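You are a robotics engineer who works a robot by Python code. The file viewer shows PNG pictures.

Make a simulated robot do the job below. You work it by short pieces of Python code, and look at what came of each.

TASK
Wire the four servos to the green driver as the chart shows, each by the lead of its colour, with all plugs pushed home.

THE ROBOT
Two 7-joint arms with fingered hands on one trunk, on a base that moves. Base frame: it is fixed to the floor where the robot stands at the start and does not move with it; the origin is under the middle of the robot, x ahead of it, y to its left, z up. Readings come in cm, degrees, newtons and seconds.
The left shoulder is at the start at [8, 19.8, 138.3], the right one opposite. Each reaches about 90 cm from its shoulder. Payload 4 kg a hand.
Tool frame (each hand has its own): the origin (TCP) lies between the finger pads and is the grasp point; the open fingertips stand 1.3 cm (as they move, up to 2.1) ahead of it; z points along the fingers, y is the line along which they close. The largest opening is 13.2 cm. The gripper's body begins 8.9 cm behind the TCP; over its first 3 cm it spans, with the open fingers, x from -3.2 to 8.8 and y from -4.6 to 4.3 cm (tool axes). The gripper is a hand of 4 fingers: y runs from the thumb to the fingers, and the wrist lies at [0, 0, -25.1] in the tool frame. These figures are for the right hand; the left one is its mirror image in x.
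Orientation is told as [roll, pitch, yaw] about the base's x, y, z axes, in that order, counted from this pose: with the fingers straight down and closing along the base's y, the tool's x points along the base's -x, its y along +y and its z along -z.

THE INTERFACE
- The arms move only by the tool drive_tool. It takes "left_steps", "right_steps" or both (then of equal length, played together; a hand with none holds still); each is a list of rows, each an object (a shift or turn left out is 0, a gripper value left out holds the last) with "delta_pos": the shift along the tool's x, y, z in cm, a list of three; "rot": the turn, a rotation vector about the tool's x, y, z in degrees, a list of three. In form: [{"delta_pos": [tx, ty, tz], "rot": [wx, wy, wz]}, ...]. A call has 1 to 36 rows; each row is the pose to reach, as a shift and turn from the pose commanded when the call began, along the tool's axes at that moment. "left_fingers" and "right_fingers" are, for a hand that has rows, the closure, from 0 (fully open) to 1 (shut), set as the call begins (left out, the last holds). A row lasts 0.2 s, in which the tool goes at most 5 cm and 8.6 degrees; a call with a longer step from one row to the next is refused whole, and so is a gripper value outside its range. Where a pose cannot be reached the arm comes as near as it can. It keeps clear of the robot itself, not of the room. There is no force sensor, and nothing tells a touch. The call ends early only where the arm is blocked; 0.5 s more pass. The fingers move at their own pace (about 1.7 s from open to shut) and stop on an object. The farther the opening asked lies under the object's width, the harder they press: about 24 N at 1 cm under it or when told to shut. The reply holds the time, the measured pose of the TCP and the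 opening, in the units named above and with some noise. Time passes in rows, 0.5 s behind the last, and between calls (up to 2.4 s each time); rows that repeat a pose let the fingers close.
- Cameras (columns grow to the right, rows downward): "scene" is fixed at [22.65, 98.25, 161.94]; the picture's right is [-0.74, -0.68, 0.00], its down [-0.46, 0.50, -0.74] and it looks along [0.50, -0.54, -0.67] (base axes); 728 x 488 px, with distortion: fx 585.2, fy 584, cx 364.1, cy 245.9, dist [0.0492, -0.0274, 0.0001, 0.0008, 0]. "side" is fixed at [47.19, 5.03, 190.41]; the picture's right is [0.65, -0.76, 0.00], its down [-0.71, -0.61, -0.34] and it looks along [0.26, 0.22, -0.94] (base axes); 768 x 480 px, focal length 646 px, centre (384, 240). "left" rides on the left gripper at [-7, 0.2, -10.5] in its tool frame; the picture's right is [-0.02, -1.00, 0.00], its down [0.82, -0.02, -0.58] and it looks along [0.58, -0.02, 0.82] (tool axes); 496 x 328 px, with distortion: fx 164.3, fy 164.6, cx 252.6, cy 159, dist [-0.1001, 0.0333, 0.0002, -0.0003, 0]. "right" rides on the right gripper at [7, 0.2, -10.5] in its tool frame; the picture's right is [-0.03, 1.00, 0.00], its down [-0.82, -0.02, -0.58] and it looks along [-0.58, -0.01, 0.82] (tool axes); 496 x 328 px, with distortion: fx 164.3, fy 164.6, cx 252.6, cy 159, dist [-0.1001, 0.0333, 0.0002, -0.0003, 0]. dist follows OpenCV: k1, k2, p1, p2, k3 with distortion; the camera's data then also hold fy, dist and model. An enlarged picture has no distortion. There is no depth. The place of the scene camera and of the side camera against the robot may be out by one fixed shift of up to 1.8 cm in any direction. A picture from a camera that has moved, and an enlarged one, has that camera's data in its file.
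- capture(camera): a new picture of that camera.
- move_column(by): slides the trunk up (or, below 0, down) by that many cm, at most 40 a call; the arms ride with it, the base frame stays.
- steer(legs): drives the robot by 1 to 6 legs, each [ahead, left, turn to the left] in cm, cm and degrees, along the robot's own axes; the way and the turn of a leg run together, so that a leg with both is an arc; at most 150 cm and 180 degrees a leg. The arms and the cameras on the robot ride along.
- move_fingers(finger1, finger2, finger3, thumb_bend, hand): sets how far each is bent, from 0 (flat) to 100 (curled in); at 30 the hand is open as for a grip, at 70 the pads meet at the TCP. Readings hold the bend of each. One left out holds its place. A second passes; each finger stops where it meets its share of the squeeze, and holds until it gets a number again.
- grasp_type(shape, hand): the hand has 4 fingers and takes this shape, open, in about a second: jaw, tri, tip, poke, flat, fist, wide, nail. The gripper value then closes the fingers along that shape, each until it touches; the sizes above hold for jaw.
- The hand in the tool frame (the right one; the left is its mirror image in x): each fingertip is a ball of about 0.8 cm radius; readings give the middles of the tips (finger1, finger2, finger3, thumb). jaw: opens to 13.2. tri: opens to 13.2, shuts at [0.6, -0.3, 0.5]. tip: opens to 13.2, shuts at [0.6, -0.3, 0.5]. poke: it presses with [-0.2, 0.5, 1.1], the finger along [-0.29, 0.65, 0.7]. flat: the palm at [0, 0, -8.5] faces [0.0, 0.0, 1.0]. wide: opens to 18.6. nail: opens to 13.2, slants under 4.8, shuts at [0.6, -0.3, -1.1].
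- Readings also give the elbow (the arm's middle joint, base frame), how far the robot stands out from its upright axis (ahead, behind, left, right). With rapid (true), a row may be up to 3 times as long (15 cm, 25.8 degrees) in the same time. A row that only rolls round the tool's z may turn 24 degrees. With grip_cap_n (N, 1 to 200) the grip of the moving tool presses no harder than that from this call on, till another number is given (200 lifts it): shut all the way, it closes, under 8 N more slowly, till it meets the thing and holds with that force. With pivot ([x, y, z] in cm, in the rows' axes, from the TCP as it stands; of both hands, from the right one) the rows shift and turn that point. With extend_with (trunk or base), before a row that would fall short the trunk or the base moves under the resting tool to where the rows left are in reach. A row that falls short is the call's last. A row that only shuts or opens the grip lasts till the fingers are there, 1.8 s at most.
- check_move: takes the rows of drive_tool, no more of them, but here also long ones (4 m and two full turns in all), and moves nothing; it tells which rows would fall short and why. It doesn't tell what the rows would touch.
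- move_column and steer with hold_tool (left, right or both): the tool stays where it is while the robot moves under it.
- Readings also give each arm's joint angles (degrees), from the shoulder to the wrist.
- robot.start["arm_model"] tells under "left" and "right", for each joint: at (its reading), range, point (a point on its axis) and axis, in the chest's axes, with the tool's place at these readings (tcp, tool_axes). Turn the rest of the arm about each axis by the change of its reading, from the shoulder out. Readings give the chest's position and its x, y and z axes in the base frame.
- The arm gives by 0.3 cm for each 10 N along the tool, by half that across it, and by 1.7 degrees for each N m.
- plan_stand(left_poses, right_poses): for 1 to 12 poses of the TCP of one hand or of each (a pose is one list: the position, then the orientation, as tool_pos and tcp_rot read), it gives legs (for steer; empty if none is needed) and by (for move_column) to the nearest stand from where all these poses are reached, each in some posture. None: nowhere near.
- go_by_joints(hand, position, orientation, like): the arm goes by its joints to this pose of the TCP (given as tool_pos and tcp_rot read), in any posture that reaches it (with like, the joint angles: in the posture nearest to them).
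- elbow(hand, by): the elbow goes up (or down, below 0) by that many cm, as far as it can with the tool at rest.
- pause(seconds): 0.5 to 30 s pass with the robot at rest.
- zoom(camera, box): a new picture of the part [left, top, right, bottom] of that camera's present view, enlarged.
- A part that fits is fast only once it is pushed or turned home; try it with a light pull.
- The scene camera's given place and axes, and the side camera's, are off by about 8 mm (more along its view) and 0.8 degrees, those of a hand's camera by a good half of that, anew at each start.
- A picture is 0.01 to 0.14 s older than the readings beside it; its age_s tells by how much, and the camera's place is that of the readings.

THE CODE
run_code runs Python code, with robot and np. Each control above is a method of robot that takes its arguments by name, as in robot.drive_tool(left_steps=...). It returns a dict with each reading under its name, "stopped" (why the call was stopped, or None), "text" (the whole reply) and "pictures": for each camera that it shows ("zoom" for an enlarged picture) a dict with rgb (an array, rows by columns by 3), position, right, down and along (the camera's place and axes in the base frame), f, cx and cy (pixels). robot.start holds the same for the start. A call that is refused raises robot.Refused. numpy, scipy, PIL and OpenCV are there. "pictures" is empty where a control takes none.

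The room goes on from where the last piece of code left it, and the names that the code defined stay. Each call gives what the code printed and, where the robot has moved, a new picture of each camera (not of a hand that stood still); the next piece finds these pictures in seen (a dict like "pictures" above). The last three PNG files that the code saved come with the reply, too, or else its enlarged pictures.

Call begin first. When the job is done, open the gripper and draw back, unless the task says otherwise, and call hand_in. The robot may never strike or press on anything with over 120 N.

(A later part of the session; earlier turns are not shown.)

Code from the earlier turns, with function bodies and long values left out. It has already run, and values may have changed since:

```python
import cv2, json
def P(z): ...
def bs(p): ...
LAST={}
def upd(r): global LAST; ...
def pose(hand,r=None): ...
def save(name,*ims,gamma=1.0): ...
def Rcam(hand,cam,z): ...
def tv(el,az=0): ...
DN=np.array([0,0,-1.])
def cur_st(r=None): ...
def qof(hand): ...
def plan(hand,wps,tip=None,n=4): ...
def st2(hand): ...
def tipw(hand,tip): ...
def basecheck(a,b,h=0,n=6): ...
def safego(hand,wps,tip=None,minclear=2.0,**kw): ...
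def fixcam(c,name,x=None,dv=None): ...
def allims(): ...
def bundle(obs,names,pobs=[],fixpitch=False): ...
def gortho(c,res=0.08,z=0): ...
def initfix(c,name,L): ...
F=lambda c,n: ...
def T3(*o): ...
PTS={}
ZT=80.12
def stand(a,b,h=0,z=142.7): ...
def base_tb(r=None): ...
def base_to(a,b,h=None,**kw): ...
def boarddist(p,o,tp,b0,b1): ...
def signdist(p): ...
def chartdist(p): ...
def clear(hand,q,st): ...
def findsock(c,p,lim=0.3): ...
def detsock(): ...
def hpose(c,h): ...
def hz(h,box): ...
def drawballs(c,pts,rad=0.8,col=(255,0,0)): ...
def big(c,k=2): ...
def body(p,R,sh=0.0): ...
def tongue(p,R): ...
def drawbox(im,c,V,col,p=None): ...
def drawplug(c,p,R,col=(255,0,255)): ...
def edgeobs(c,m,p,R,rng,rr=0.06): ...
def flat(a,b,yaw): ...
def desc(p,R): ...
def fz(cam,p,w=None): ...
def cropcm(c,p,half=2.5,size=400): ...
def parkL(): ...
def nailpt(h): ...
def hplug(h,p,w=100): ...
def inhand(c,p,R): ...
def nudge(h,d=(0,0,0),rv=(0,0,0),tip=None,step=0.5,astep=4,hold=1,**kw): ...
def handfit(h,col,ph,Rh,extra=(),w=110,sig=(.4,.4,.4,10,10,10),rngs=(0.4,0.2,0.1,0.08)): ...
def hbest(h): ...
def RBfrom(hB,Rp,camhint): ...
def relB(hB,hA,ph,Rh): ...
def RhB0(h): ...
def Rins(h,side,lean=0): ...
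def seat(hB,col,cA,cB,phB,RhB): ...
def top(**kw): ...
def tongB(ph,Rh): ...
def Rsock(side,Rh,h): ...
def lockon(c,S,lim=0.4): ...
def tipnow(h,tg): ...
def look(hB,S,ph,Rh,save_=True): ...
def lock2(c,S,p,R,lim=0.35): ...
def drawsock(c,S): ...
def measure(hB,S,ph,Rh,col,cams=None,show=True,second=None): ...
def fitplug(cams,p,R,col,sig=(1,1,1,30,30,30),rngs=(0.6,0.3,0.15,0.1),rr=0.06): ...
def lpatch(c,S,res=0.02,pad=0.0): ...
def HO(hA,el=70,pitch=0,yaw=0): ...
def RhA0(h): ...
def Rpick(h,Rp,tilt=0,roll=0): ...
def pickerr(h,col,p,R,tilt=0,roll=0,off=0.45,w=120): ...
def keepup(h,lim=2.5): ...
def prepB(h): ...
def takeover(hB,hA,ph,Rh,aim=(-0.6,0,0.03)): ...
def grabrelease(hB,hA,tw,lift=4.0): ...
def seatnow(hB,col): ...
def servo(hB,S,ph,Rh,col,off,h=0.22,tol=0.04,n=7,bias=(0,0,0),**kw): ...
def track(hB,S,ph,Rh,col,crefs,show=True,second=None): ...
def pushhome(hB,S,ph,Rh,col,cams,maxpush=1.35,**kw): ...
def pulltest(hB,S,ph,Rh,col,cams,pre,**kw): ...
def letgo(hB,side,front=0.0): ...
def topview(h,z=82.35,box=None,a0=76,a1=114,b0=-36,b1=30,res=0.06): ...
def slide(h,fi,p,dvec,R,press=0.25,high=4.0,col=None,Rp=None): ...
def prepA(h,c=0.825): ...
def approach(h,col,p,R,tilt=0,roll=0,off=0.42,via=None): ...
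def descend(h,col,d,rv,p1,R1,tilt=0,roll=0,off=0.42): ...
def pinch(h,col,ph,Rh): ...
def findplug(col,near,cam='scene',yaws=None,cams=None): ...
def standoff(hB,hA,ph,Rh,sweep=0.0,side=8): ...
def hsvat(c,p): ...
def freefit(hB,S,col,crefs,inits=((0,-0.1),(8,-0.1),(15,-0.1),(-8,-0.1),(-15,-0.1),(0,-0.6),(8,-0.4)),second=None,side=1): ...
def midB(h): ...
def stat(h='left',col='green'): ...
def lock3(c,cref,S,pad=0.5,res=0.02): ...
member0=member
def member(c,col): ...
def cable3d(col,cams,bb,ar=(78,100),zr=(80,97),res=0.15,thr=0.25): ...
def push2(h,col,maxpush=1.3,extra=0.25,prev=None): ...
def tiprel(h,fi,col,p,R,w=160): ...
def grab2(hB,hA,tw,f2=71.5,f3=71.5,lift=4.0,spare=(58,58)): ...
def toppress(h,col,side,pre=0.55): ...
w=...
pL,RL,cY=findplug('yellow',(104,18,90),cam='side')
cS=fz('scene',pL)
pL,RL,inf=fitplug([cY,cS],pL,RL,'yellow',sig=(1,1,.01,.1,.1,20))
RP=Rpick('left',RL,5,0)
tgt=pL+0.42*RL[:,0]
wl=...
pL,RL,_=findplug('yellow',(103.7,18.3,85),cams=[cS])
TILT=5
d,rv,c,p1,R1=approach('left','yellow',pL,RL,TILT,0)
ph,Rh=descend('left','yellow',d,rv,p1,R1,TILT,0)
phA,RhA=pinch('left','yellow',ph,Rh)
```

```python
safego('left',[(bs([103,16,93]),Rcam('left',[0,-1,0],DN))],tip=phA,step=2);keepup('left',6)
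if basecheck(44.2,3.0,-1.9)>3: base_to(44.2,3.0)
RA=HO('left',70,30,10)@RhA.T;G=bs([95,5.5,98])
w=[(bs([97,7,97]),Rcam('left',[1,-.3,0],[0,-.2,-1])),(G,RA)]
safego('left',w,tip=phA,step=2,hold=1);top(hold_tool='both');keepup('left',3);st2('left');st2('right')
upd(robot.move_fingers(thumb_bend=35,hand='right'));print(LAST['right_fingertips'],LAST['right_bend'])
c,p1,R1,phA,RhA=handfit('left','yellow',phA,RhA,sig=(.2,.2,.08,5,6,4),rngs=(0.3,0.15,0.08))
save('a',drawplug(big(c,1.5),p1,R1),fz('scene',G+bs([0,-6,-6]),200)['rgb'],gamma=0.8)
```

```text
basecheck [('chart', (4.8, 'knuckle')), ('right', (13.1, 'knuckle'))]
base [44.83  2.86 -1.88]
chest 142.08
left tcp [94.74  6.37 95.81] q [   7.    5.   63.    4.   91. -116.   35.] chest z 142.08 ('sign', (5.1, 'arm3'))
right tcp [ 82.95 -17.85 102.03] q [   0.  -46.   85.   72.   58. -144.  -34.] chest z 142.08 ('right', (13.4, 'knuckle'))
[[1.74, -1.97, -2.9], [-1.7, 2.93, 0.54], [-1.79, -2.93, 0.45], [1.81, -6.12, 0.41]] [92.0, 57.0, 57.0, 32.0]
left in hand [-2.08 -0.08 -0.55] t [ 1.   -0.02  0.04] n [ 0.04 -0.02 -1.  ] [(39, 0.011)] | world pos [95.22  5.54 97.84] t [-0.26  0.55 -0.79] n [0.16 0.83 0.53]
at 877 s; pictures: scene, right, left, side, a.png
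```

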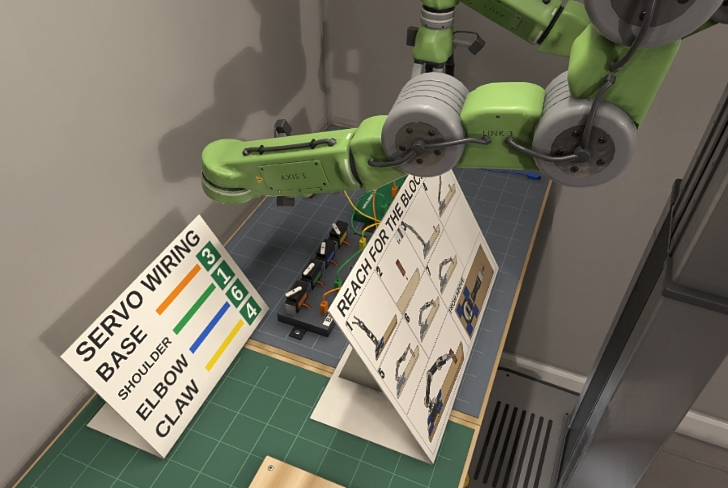

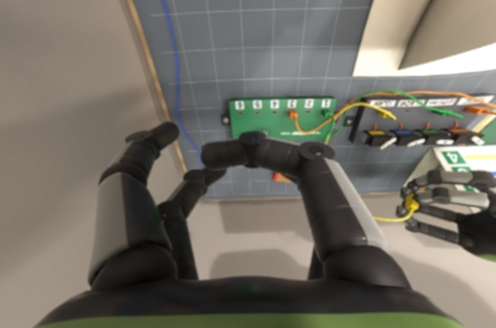

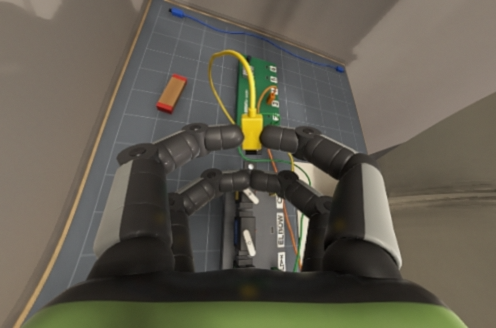

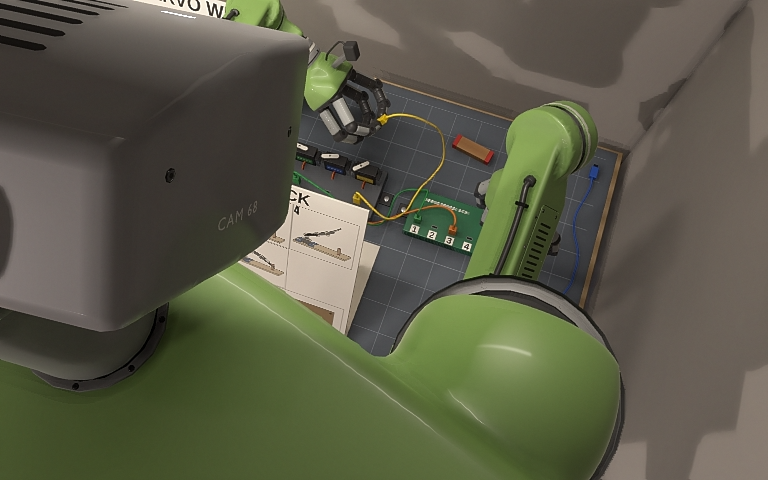

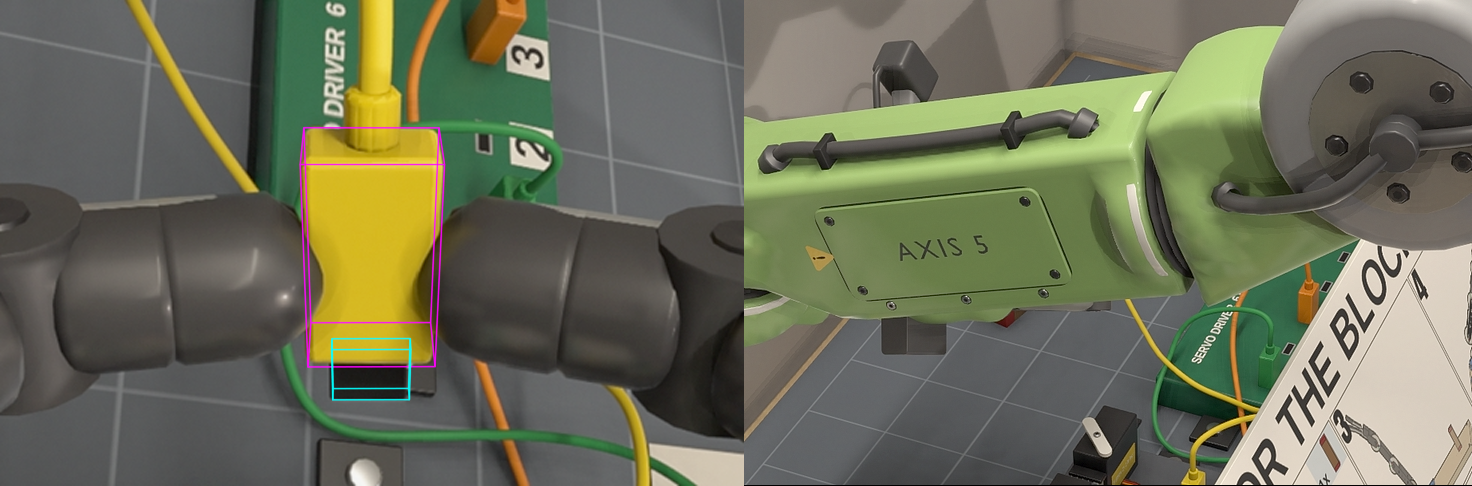

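```python
tw=standoff('right','left',phA,RhA,sweep=3)
c,p1,R1,phA2,RhA2=handfit('left','yellow',phA,RhA,sig=(.05,.1,.03,2,3,3),rngs=(0.15,0.08))
c1=hplug('left',tipw('left',phA)-1.5*tw,160);c2=hplug('right',tipw('left',phA)-1.0*tw,200)
save('a',big(c1,1.5)['rgb'],big(c2,1.5)['rgb'],gamma=0.8);print(LAST['right_fingertips'])
```

```text
right tcp [ 94.39   3.82 100.76] q [ -10.    5.   65.   23.   84. -130.  -25.] chest z 141.41 ('back', (8.7, 'wrist'))
left tcp [94.75  6.36 95.81] q [   7.    4.   65.    4.   92. -117.   36.] chest z 141.41 ('sign', (4.6, 'arm3'))
left in hand [-2.07 -0.06 -0.55] t [ 1.   -0.01  0.04] n [ 0.04 -0.01 -1.  ] [(28, 0.016)] | world pos [95.25  5.59 97.83] t [-0.25  0.56 -0.79] n [0.16 0.83 0.53]
[[1.74, -1.97, -2.9], [-1.7, 2.93, 0.54], [-1.79, -2.93, 0.45], [1.8, -6.26, 0.43]]
at 883 s; pictures: scene, right, side, a.png
```

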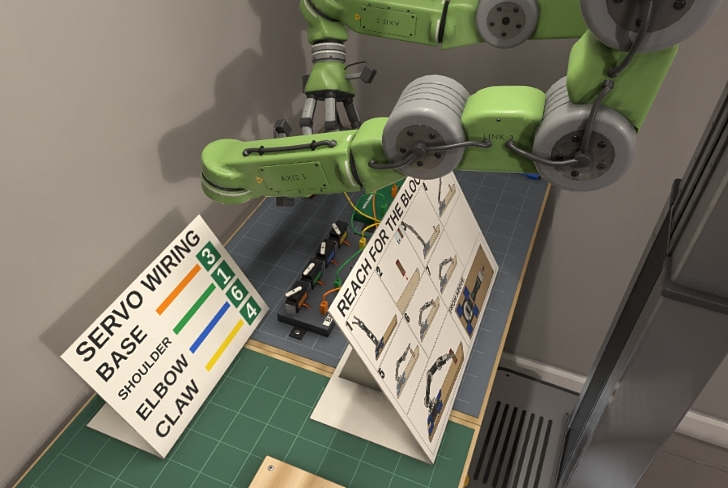

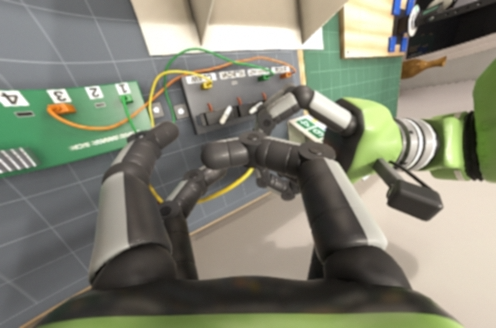

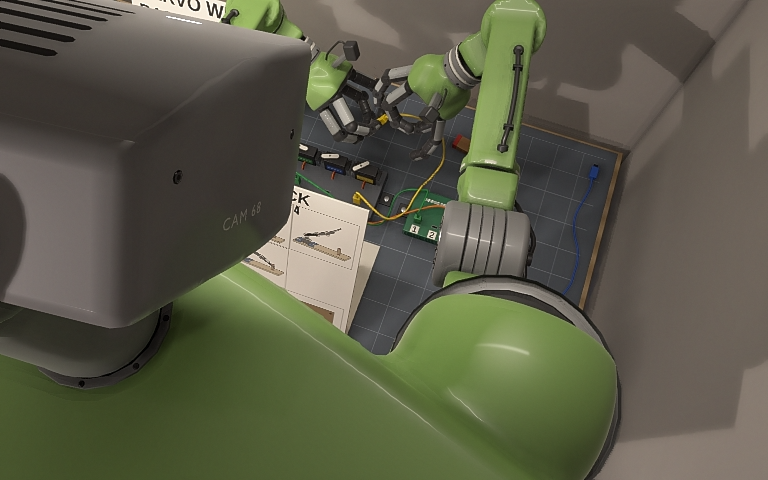

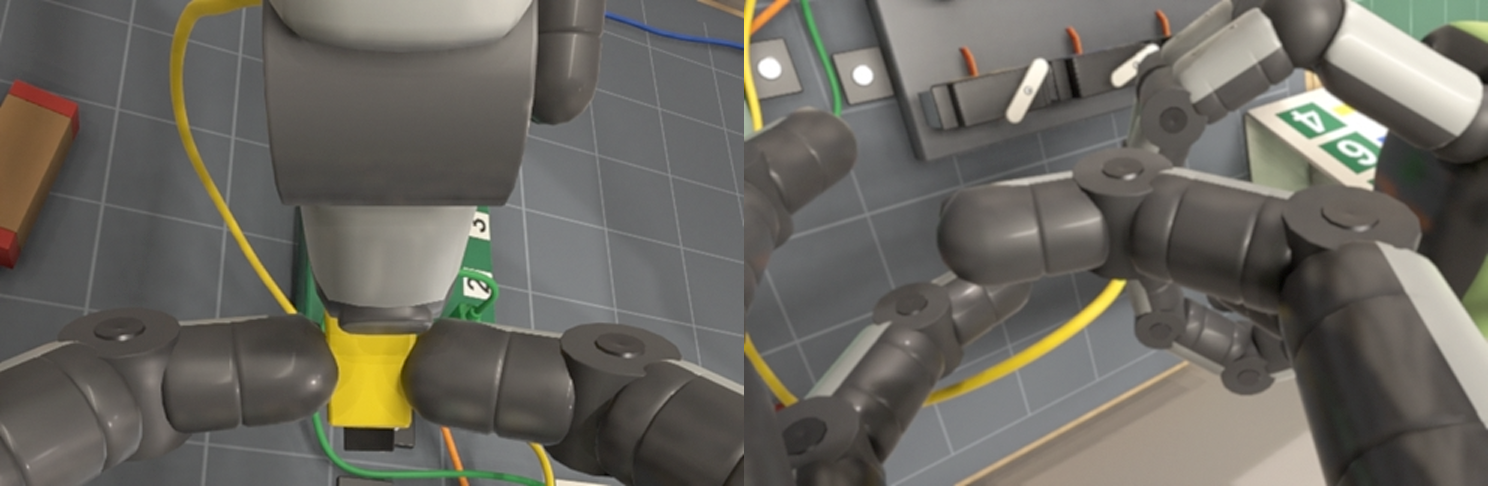

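```python
Gw,Rp=takeover('right','left',phA,RhA,aim=(-0.45,0,0.14))
grab2('right','left',tw,71.5,70.5,spare=(58,62))
phB,RhB=seatnow('right','yellow');print(phB,RhB[:,0])
```

```text
B tip in plug axes (t,w,n) [-2.46  0.02 -0.08] B z [ 1. -0. -0.] B y [0. 0. 1.]
B tip in plug axes (t,w,n) [-0.33  0.23  0.13] B z [ 1. -0. -0.] B y [0. 0. 1.]
B tip in plug axes (t,w,n) [-0.43  0.05  0.13] B z [ 1. -0. -0.] B y [0. 0. 1.]
[[1.74, -1.97, -2.9], [-1.79, 1.79, 0.55], [-1.75, -1.85, 0.52], [1.78, -6.23, 0.42]]
[[1.74, -1.97, -2.9], [-1.78, 0.83, 0.63], [-1.88, -1.12, 0.58], [1.8, -6.72, 0.49]] [[-1.84, 1.22, -1.13], [1.8, 0.59, -1.17], [1.82, -0.58, -1.32], [-1.68, -1.32, -1.11]]
[[-1.87, 2.7, -1.15], [1.76, 2.55, -1.12], [1.77, -2.63, -1.06], [-1.84, -2.6, -1.12]]
[[1.81, 2.95, 0.55], [-1.83, 0.85, 0.5], [-1.88, -1.12, 0.58], [1.77, -2.09, 0.55]] [57.0, 69.0, 68.0, 62.0]
from A [-1.88 -0.02  0.9 ] [-0.03  0.02 -0.8 ] [(21, 0.011)] | from B [-1.62  0.02  0.92] [-0.46 -4.18 -0.8 ] [(30, 0.014)]
[-1.62  0.02  0.92] [-0.01  0.07  1.  ]
at 896 s; pictures: scene, right, left, side, a.png
```

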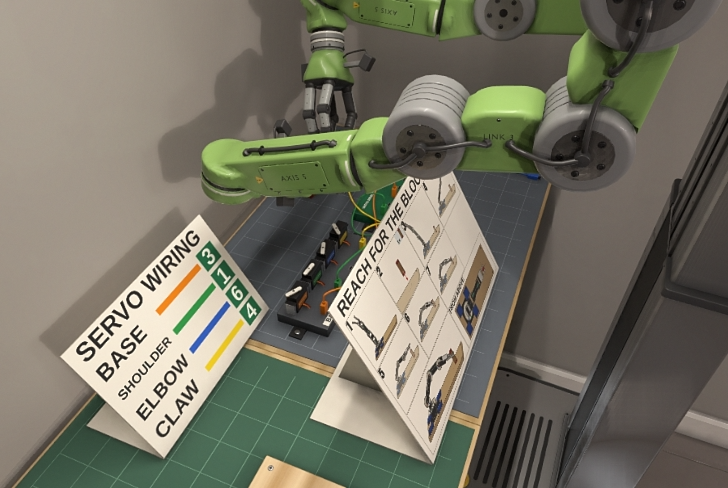

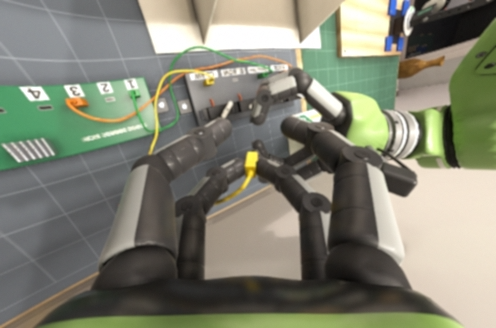

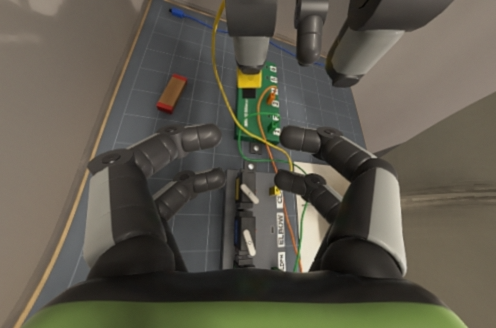

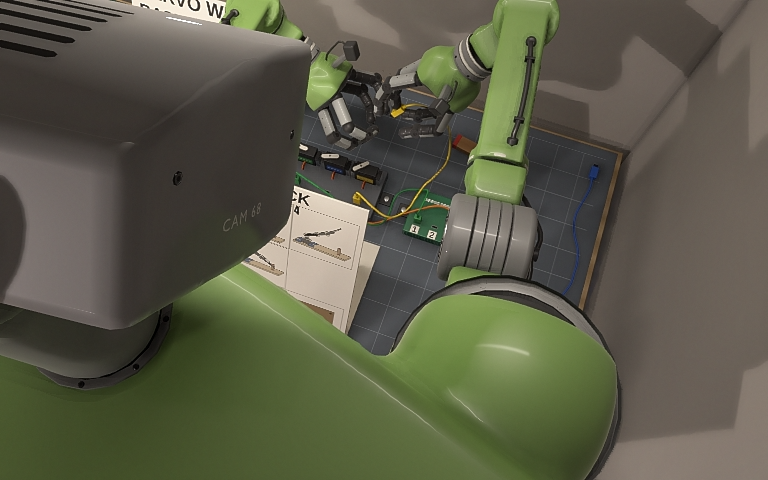

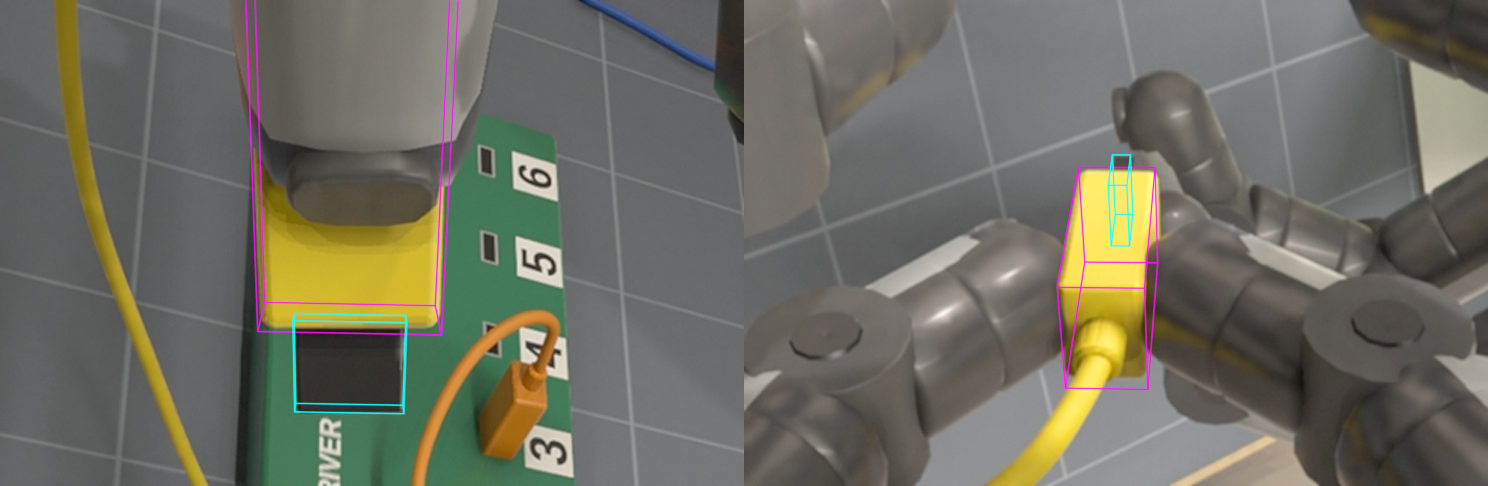

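```python
S=PTS['d4'];pa,Ra=pose('left')
safego('left',[(pa-6*Ra[:,2],None)],step=2);keepup('left',3)
phB=np.array([-1.7,0.02,1.0]);RI=Rsock(-1,RhB,'right');tg=tongB(phB,RhB)
w=[(bs([92,-5,97]),Rcam('right',[-1,-.6,0],DN)),(bs([88,-12,94]),RI),(S+[0,0,5.5],RI)]
plan('right',w,tip=tg)
safego('right',w,tip=tg,step=2,hold=1);st2('right');print(LAST['right_fingertips'])
top(hold_tool='both')
safego('left',[(bs([91,0,94]),Rcam('left',[.25,0,1],[-.2,-1,-.75]))],step=2);keepup('left',3);st2('left')
c1=hplug('left',S+bs([1.5,0,3.5]),160);c2=hplug('right',S+bs([1.5,0,3.5]),200);save('b',big(c1,1.6)['rgb'],big(c2,1.6)['rgb'],gamma=0.6)
```

```text
[  -9.    9.   78.    2.   79. -124.  -33.] 0.0 ('back', (8.0, 'wrist'))
   [ -18.  -26.   95.   31.   43. -124.  -62.] 0.01 ('back', (9.6, 'wrist'))
   [  -8.  -44.   95.   47.   37. -115. -135.] 0.0 ('sign', (10.3, 'knuckle'))
   [  -6.  -47.   95.   38.   29.  -99. -145.] 0.0 ('right', (12.5, 'cam'))
right tcp [ 86.91 -15.25  90.64] q [  -5.  -24.   45.   84.   44. -126. -132.] chest z 140.9 ('right', (12.4, 'cam'))
[[1.81, 2.95, 0.55], [-1.83, 0.85, 0.5], [-1.88, -1.12, 0.58], [1.77, -2.09, 0.55]]
chest 142.17
elbow (3.1, 'arm4')
left tcp [90.89 -0.04 93.8 ] q [  -2.   -9.   72.    9.   86. -104.   31.] chest z 142.31 ('sign', (3.1, 'arm4'))
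at 907 s; pictures: scene, right, left, side, b.png
```

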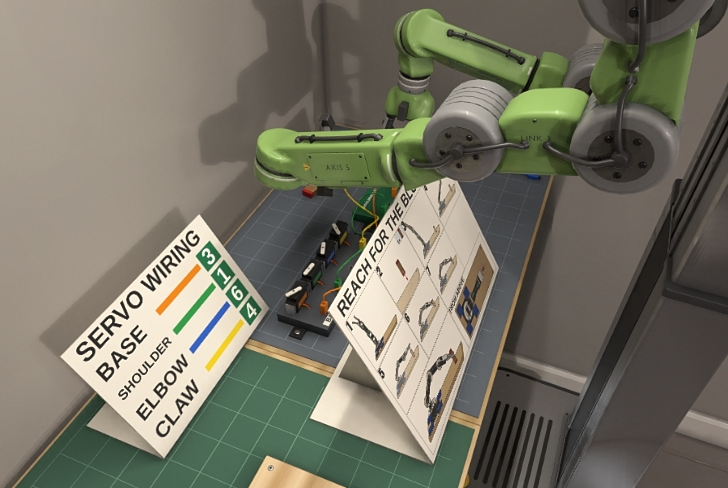

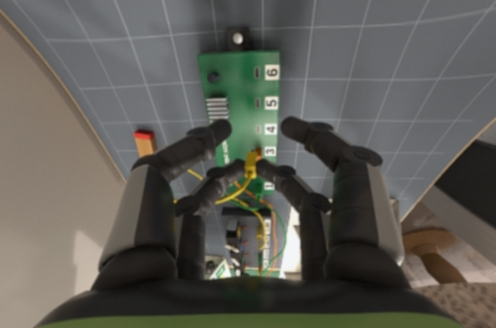

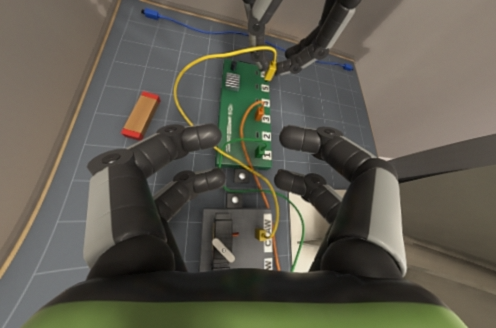

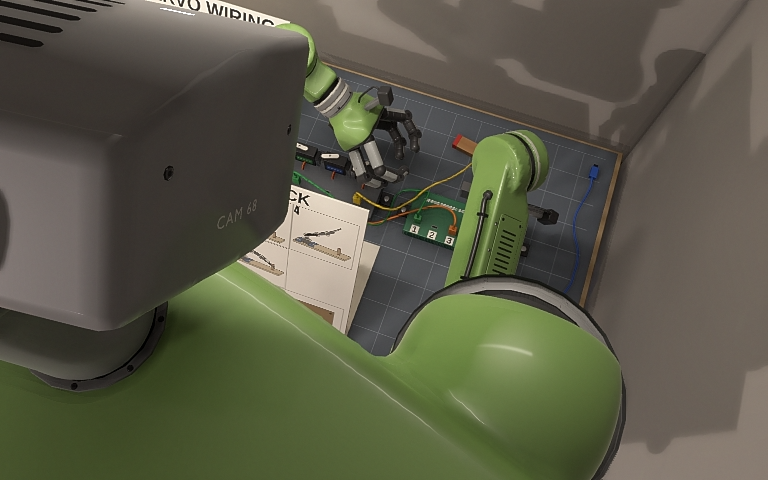

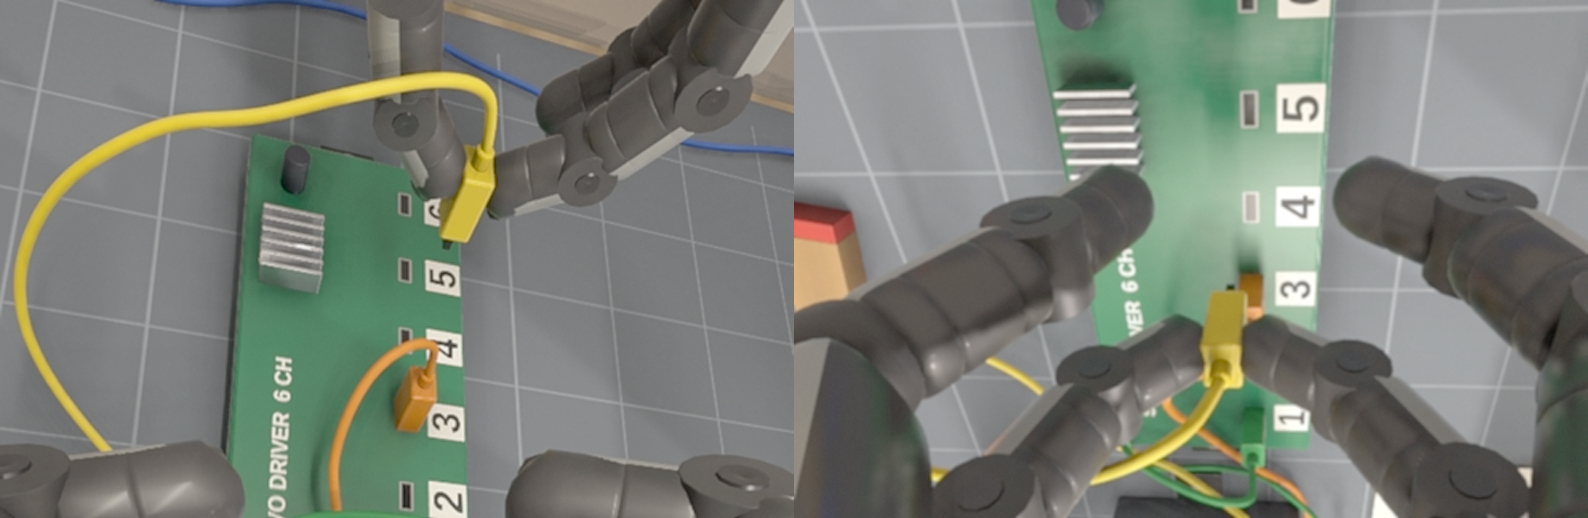

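```python
safego('left',[(bs([91.5,7,93.8]),Rcam('left',[.25,0,1],[-.2,-1,-.7]))],step=2,minclear=1.5);top(hold_tool='both');keepup('left',3);st2('left')
pt,Rt=tipnow('right',tg);nudge('right',S+[0,0,1.4]-pt,step=0.8,hold=2);st2('right')
off,cams,Rw=measure('right',S,phB,RhB,'yellow');print(LAST['right_fingertips'])
```

```text
chest 141.95
elbow (3.6, 'arm4')
left tcp [91.63  7.09 93.85] q [   8.   -5.   71.    4.   88. -113.   27.] chest z 142.46 ('sign', (3.6, 'arm4'))
right tcp [ 86.52 -15.14  86.53] q [  -5.  -20.   36.   82.   36. -113. -139.] chest z 142.47 ('sign', (12.3, 'arm4'))
B (44, 64.0, [-0.1, 0.13, 0.07]) [(28, 0.013)] A (44, 31.7, [0.01, -0.17, 0.18]) [(30, 0.015)]
  offset [-0.1   0.21  1.19] gap [0.01, 0.01] | B alone [-0.12  0.1   1.36] reading [-0.19  0.02  1.42] t [-0.  0. -1.] w [-0.01 -1.   -0.  ] seat [-1.69  0.    1.  ]
[[1.81, 2.95, 0.55], [-1.83, 0.85, 0.5], [-1.88, -1.12, 0.58], [1.77, -2.09, 0.55]]
at 912 s; pictures: scene, right, left, side, a.png
```

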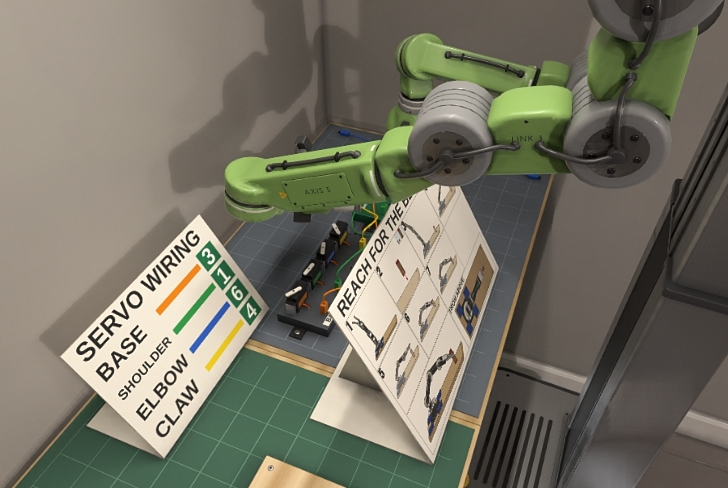

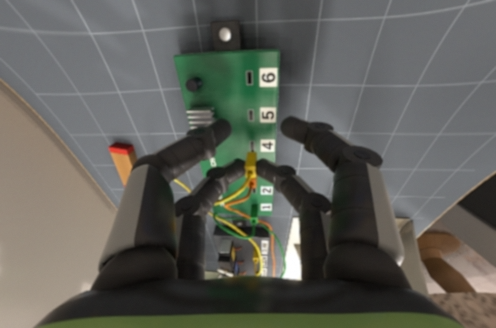

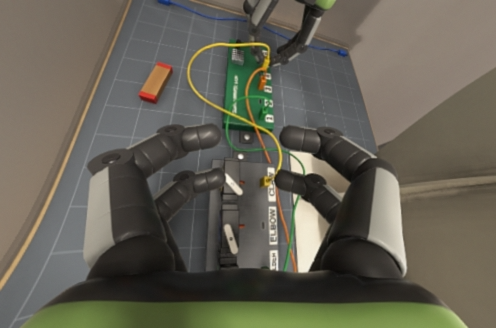

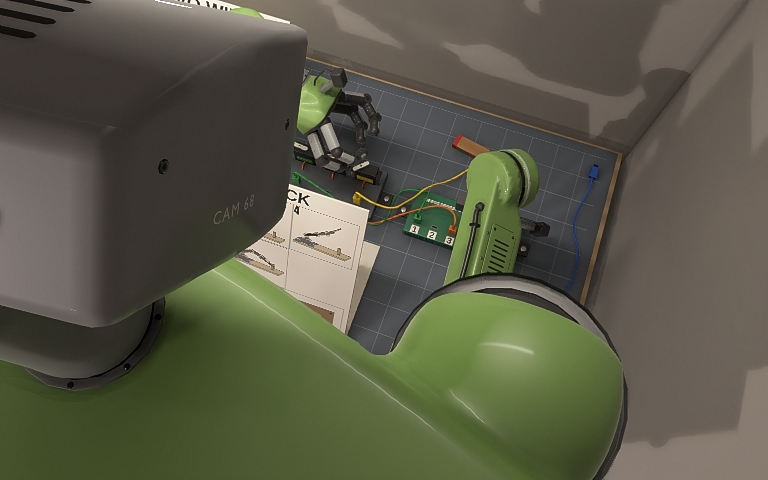

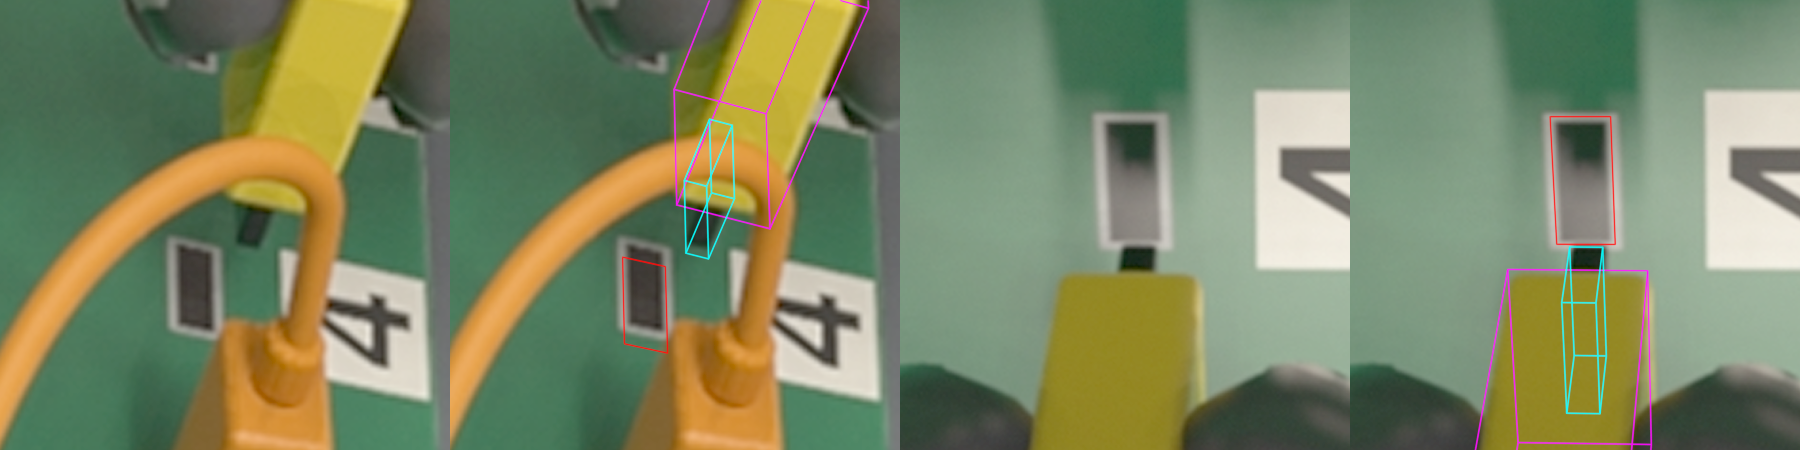

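```python
safego('left',[(bs([94.5,6.5,94]),Rcam('left',[.3,0,1],[-.15,-1,-.7]))],step=2,minclear=1.5);keepup('left',3);st2('left')
CAMSHIFT={}
def hz(h,box):
    c=P(robot.zoom(camera=h,box=[int(x) for x in box]));p,R=hpose(c,h);c=fixcam(c,h);c['hp']=(p,R)
    if h in CAMSHIFT: c['position']=c['position']-CAMSHIFT[h];c['hp']=(p-CAMSHIFT[h],R)
    return c
def prelock(h,S,p=None,R=None):
    CAMSHIFT.pop(h,None);c=hplug(h,S+[0,0,1.0],83);c2,i=lock2(c,S,p,R,lim=0.9);CAMSHIFT[h]=c['position']-c2['position'];print('prelock',i)
pb,Rb=hbest('right');prelock('left',S,pb+Rb@phB,Rb@RhB)
off,cams,Rw=measure('right',S,phB,RhB,'yellow')
```

```text
left tcp [94.6   6.53 94.16] q [   8.    0.   64.    9.   90. -112.   35.] chest z 141.68 ('sign', (3.0, 'arm3'))
prelock (44, 42.8, [0.07, -0.19, 0.17])
B (44, 87.5, [-0.12, 0.14, 0.07]) [(28, 0.016)] A (44, 44.9, [0.0, 0.0, -0.0]) [(25, 0.017)]
  offset [-0.09  0.28  1.16] gap [0.01, 0.01] | B alone [-0.11  0.12  1.41] reading [-0.14  0.05  1.44] t [ 0.  0. -1.] w [-0.01 -1.   -0.  ] seat [-1.69 -0.    1.  ]
at 913 s; pictures: scene, left, side, a.png
```

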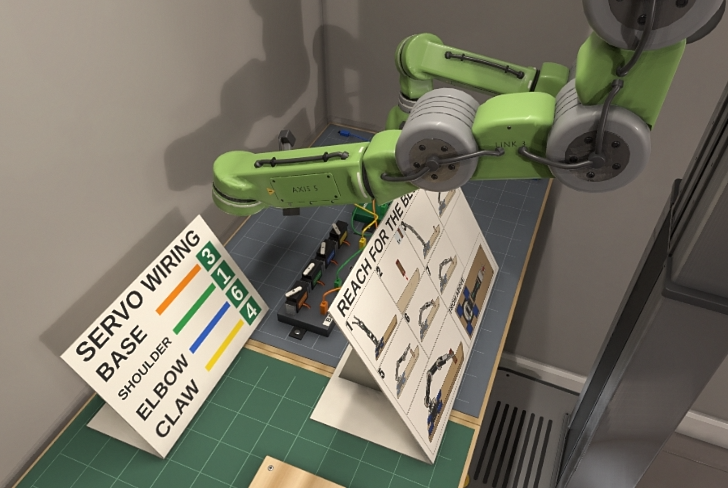

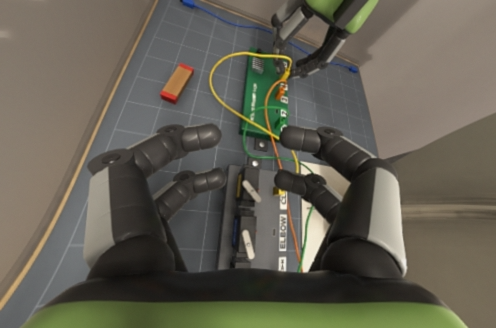

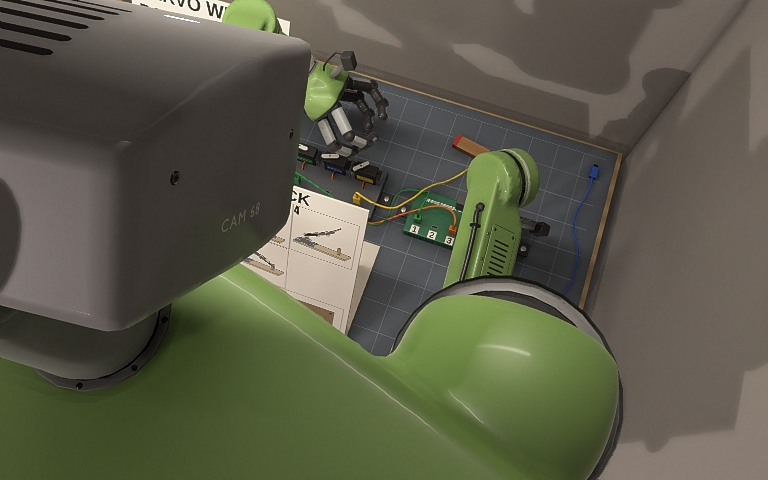

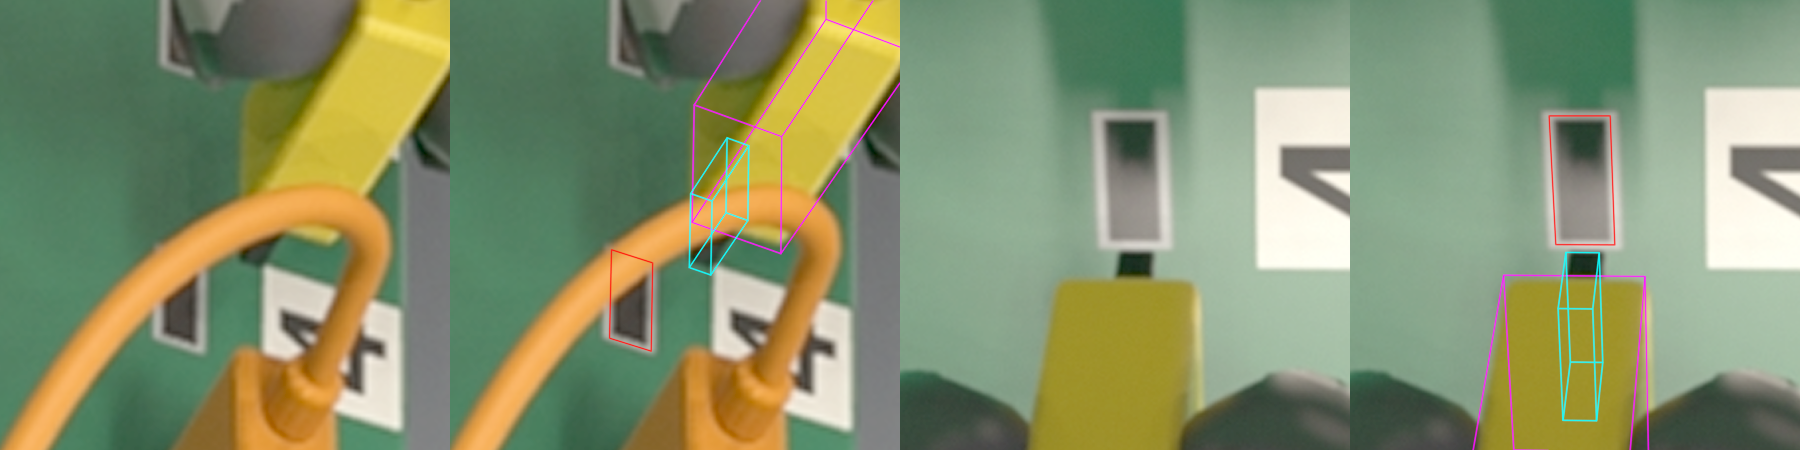

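```python
def member(c,col):
    m=member0(c,col)
    if col in('green','yellow'):
        h=cv2.cvtColor(cv2.GaussianBlur(c['rgb'].astype(np.float32)/255,(0,0),1.0),cv2.COLOR_RGB2HSV)[...,0]
        m=m*(np.clip((137.5-h)/5,0,1) if col=='green' else np.clip((h-40)/5,0,1))
    return m
off,cams,Rw=measure('right',S,phB,RhB,'yellow',show=False)
nudge('right',np.array([0,0,.55])-off,hold=2)
off,cams,Rw=measure('right',S,phB,RhB,'yellow')
```

```text
B (44, 78.6, [-0.12, 0.14, 0.07]) [(30, 0.016)] A (44, 41.9, [0.0, 0.0, -0.0]) [(24, 0.013)]
  offset [-0.09  0.28  1.16] gap [0.01, 0.01] | B alone [-0.11  0.11  1.41] reading [-0.14  0.05  1.44] t [ 0.  0. -1.] w [-0.01 -1.   -0.  ] seat [-1.69 -0.    1.  ]
B (25, 53.4, [-0.09, 0.08, 0.04]) [(32, 0.022)] A (44, 33.3, [0.02, -0.01, 0.01]) [(25, 0.016)]
  offset [0.1  0.1  0.48] gap [0.01, 0.01] | B alone [ 0.08 -0.12  0.81] reading [ 0.03 -0.12  0.72] t [ 0.  0. -1.] w [-0. -1. -0.] seat [-1.68  0.    1.  ]
at 914 s; pictures: scene, right, side, a.png
```

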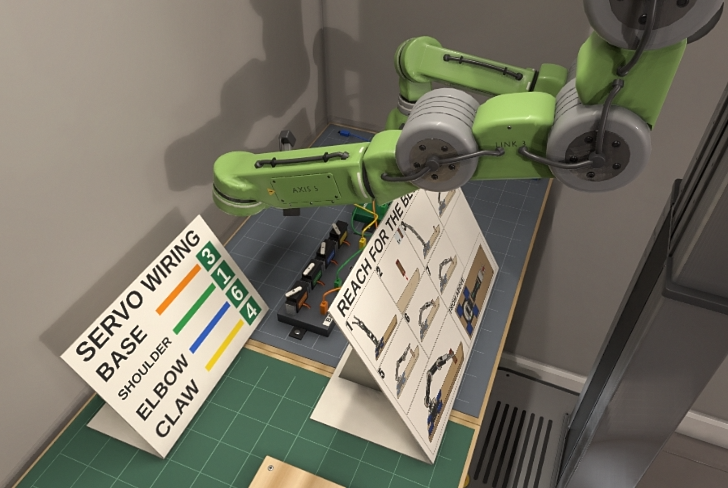

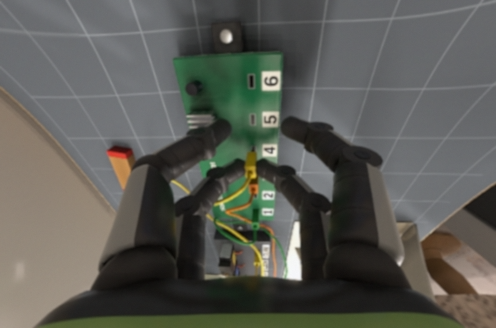

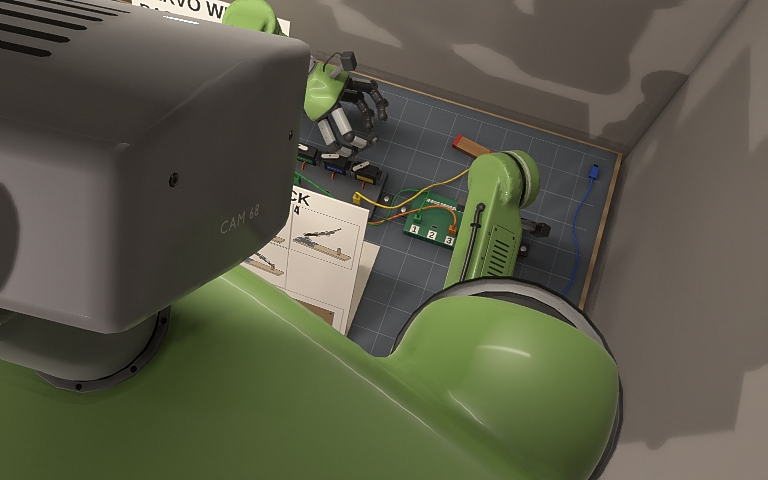

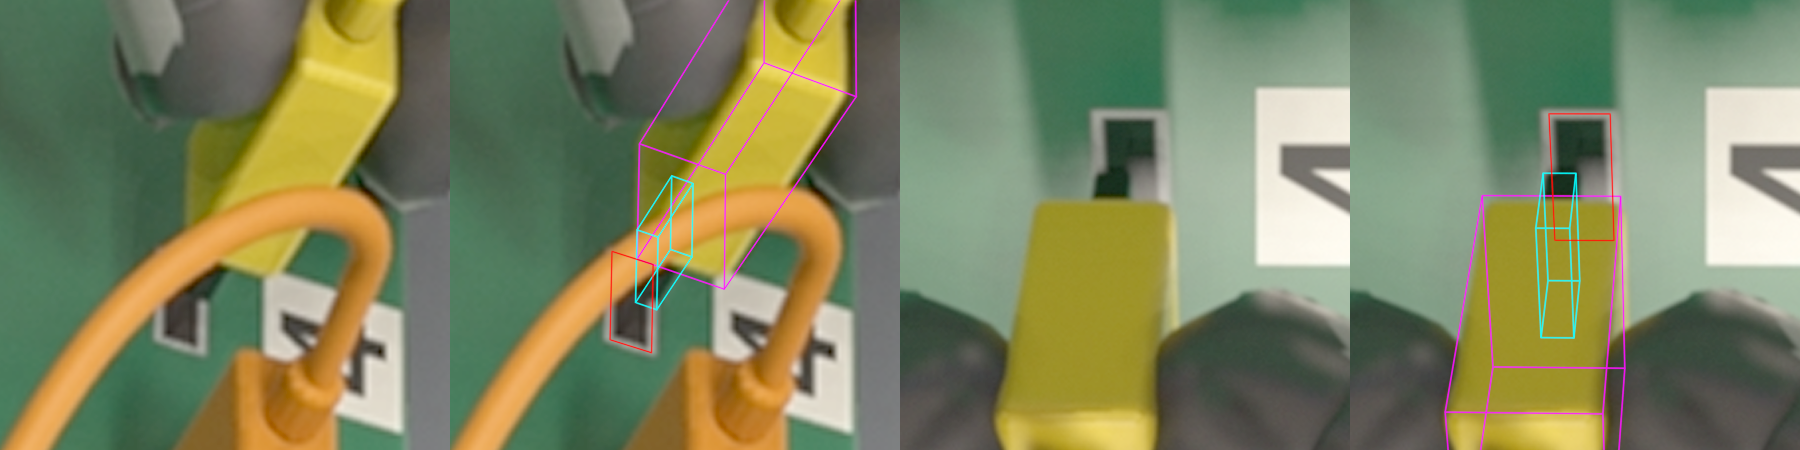

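```python
phB=np.array([-1.85,0.0,1.22]);tg=tongB(phB,RhB)
off,cams,Rw=measure('right',S,phB,RhB,'yellow',show=False)
off,cams,ok=servo('right',S,phB,RhB,'yellow',off);print(ok)
off,cams,Rw=measure('right',S,phB,RhB,'yellow',cams=cams)
```

```text
B (27, 50.3, [-0.09, 0.08, 0.04]) [(32, 0.019)] A (38, 43.3, [0.02, -0.01, 0.01]) [(26, 0.019)]
  offset [0.1  0.11 0.46] gap [0.01, 0.01] | B alone [0.1  0.02 0.59] reading [0.07 0.03 0.5 ] t [-0.  0. -1.] w [-0. -1. -0.] seat [-1.82 -0.01  1.22]
B (17, 86.1, [-0.17, -0.02, -0.03]) [(32, 0.015)] A (29, 51.5, [0.02, -0.01, 0.01]) [(24, 0.016)]
  offset [0.02 0.02 0.35] gap [0.01, 0.01] | B alone [0.04 0.02 0.35] reading [-0.16  0.01  0.44] t [ 0.  0. -1.] w [-0. -1. -0.] seat [-1.83 -0.01  1.22]
True
B (19, 83.4, [0.0, 0.0, 0.0]) [(32, 0.015)] A (29, 53.6, [0.0, 0.0, -0.0]) [(24, 0.016)]
  offset [0.02 0.02 0.35] gap [0.01, 0.01] | B alone [0.04 0.02 0.35] reading [-0.16  0.01  0.44] t [ 0.  0. -1.] w [-0. -1. -0.] seat [-1.83 -0.01  1.22]
at 915 s; pictures: scene, side, a.png
```

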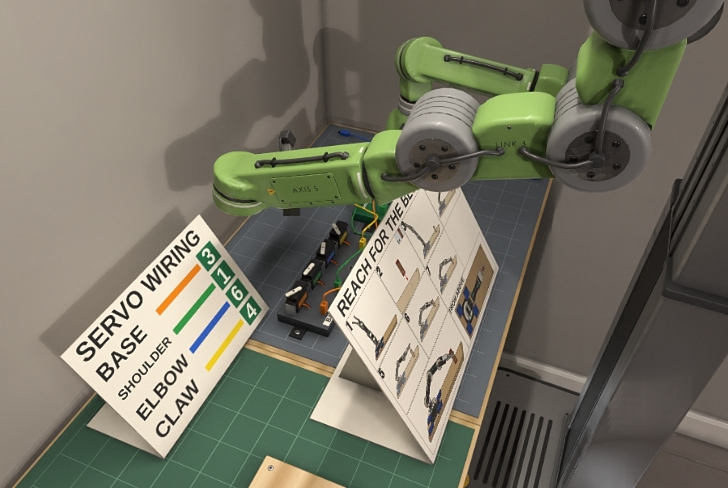

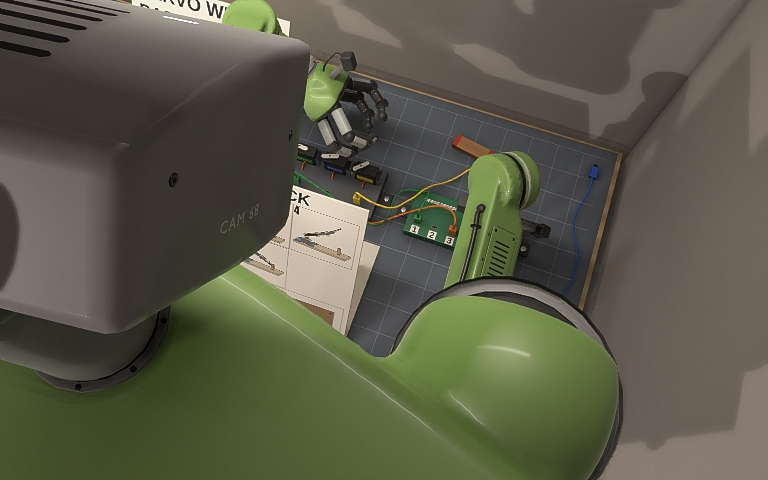

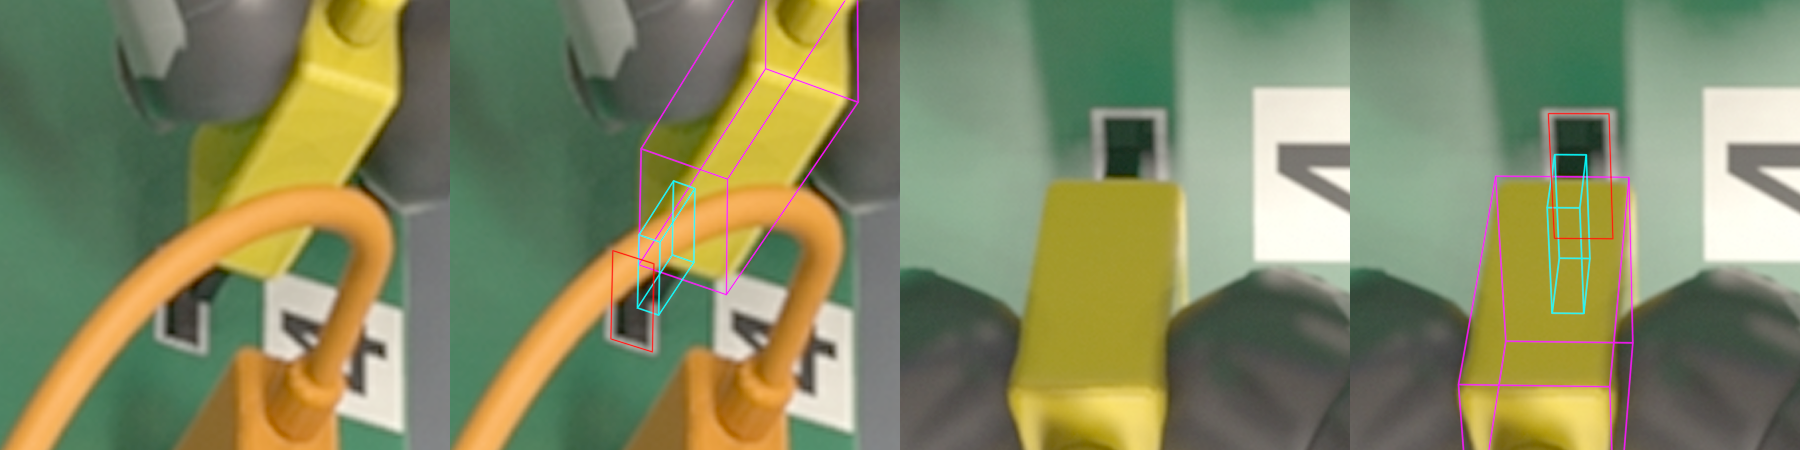

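```python
nudge('right',np.array([0,0,-0.25])-off*[.5,.5,1],step=.15,hold=2)
o,Rw,sp,sR=stat('right','yellow')
```

```text
tongue [ 0.02 -0.11 -0.08] t [-0.   -0.02 -1.  ] w [ 0.02 -1.    0.02] [(23, 0.04), (34, 0.018)] seat [-1.88  0.01  1.23] t in hand [0.02 0.08 1.  ] (0.046, [0.02, -0.01, 0.01]) (0.028, [-0.1, 0.07, 0.04])
   tips [[-1.83, 0.85, 0.5], [-1.88, -1.12, 0.58], [1.77, -2.09, 0.55]] [57.0, 70.0, 68.0, 62.0] tcp [ 86.74 -15.55  85.32] z [ 0.07 -0.01 -1.  ] sign 12.5
at 916 s; pictures: scene, right, side, a.png
```

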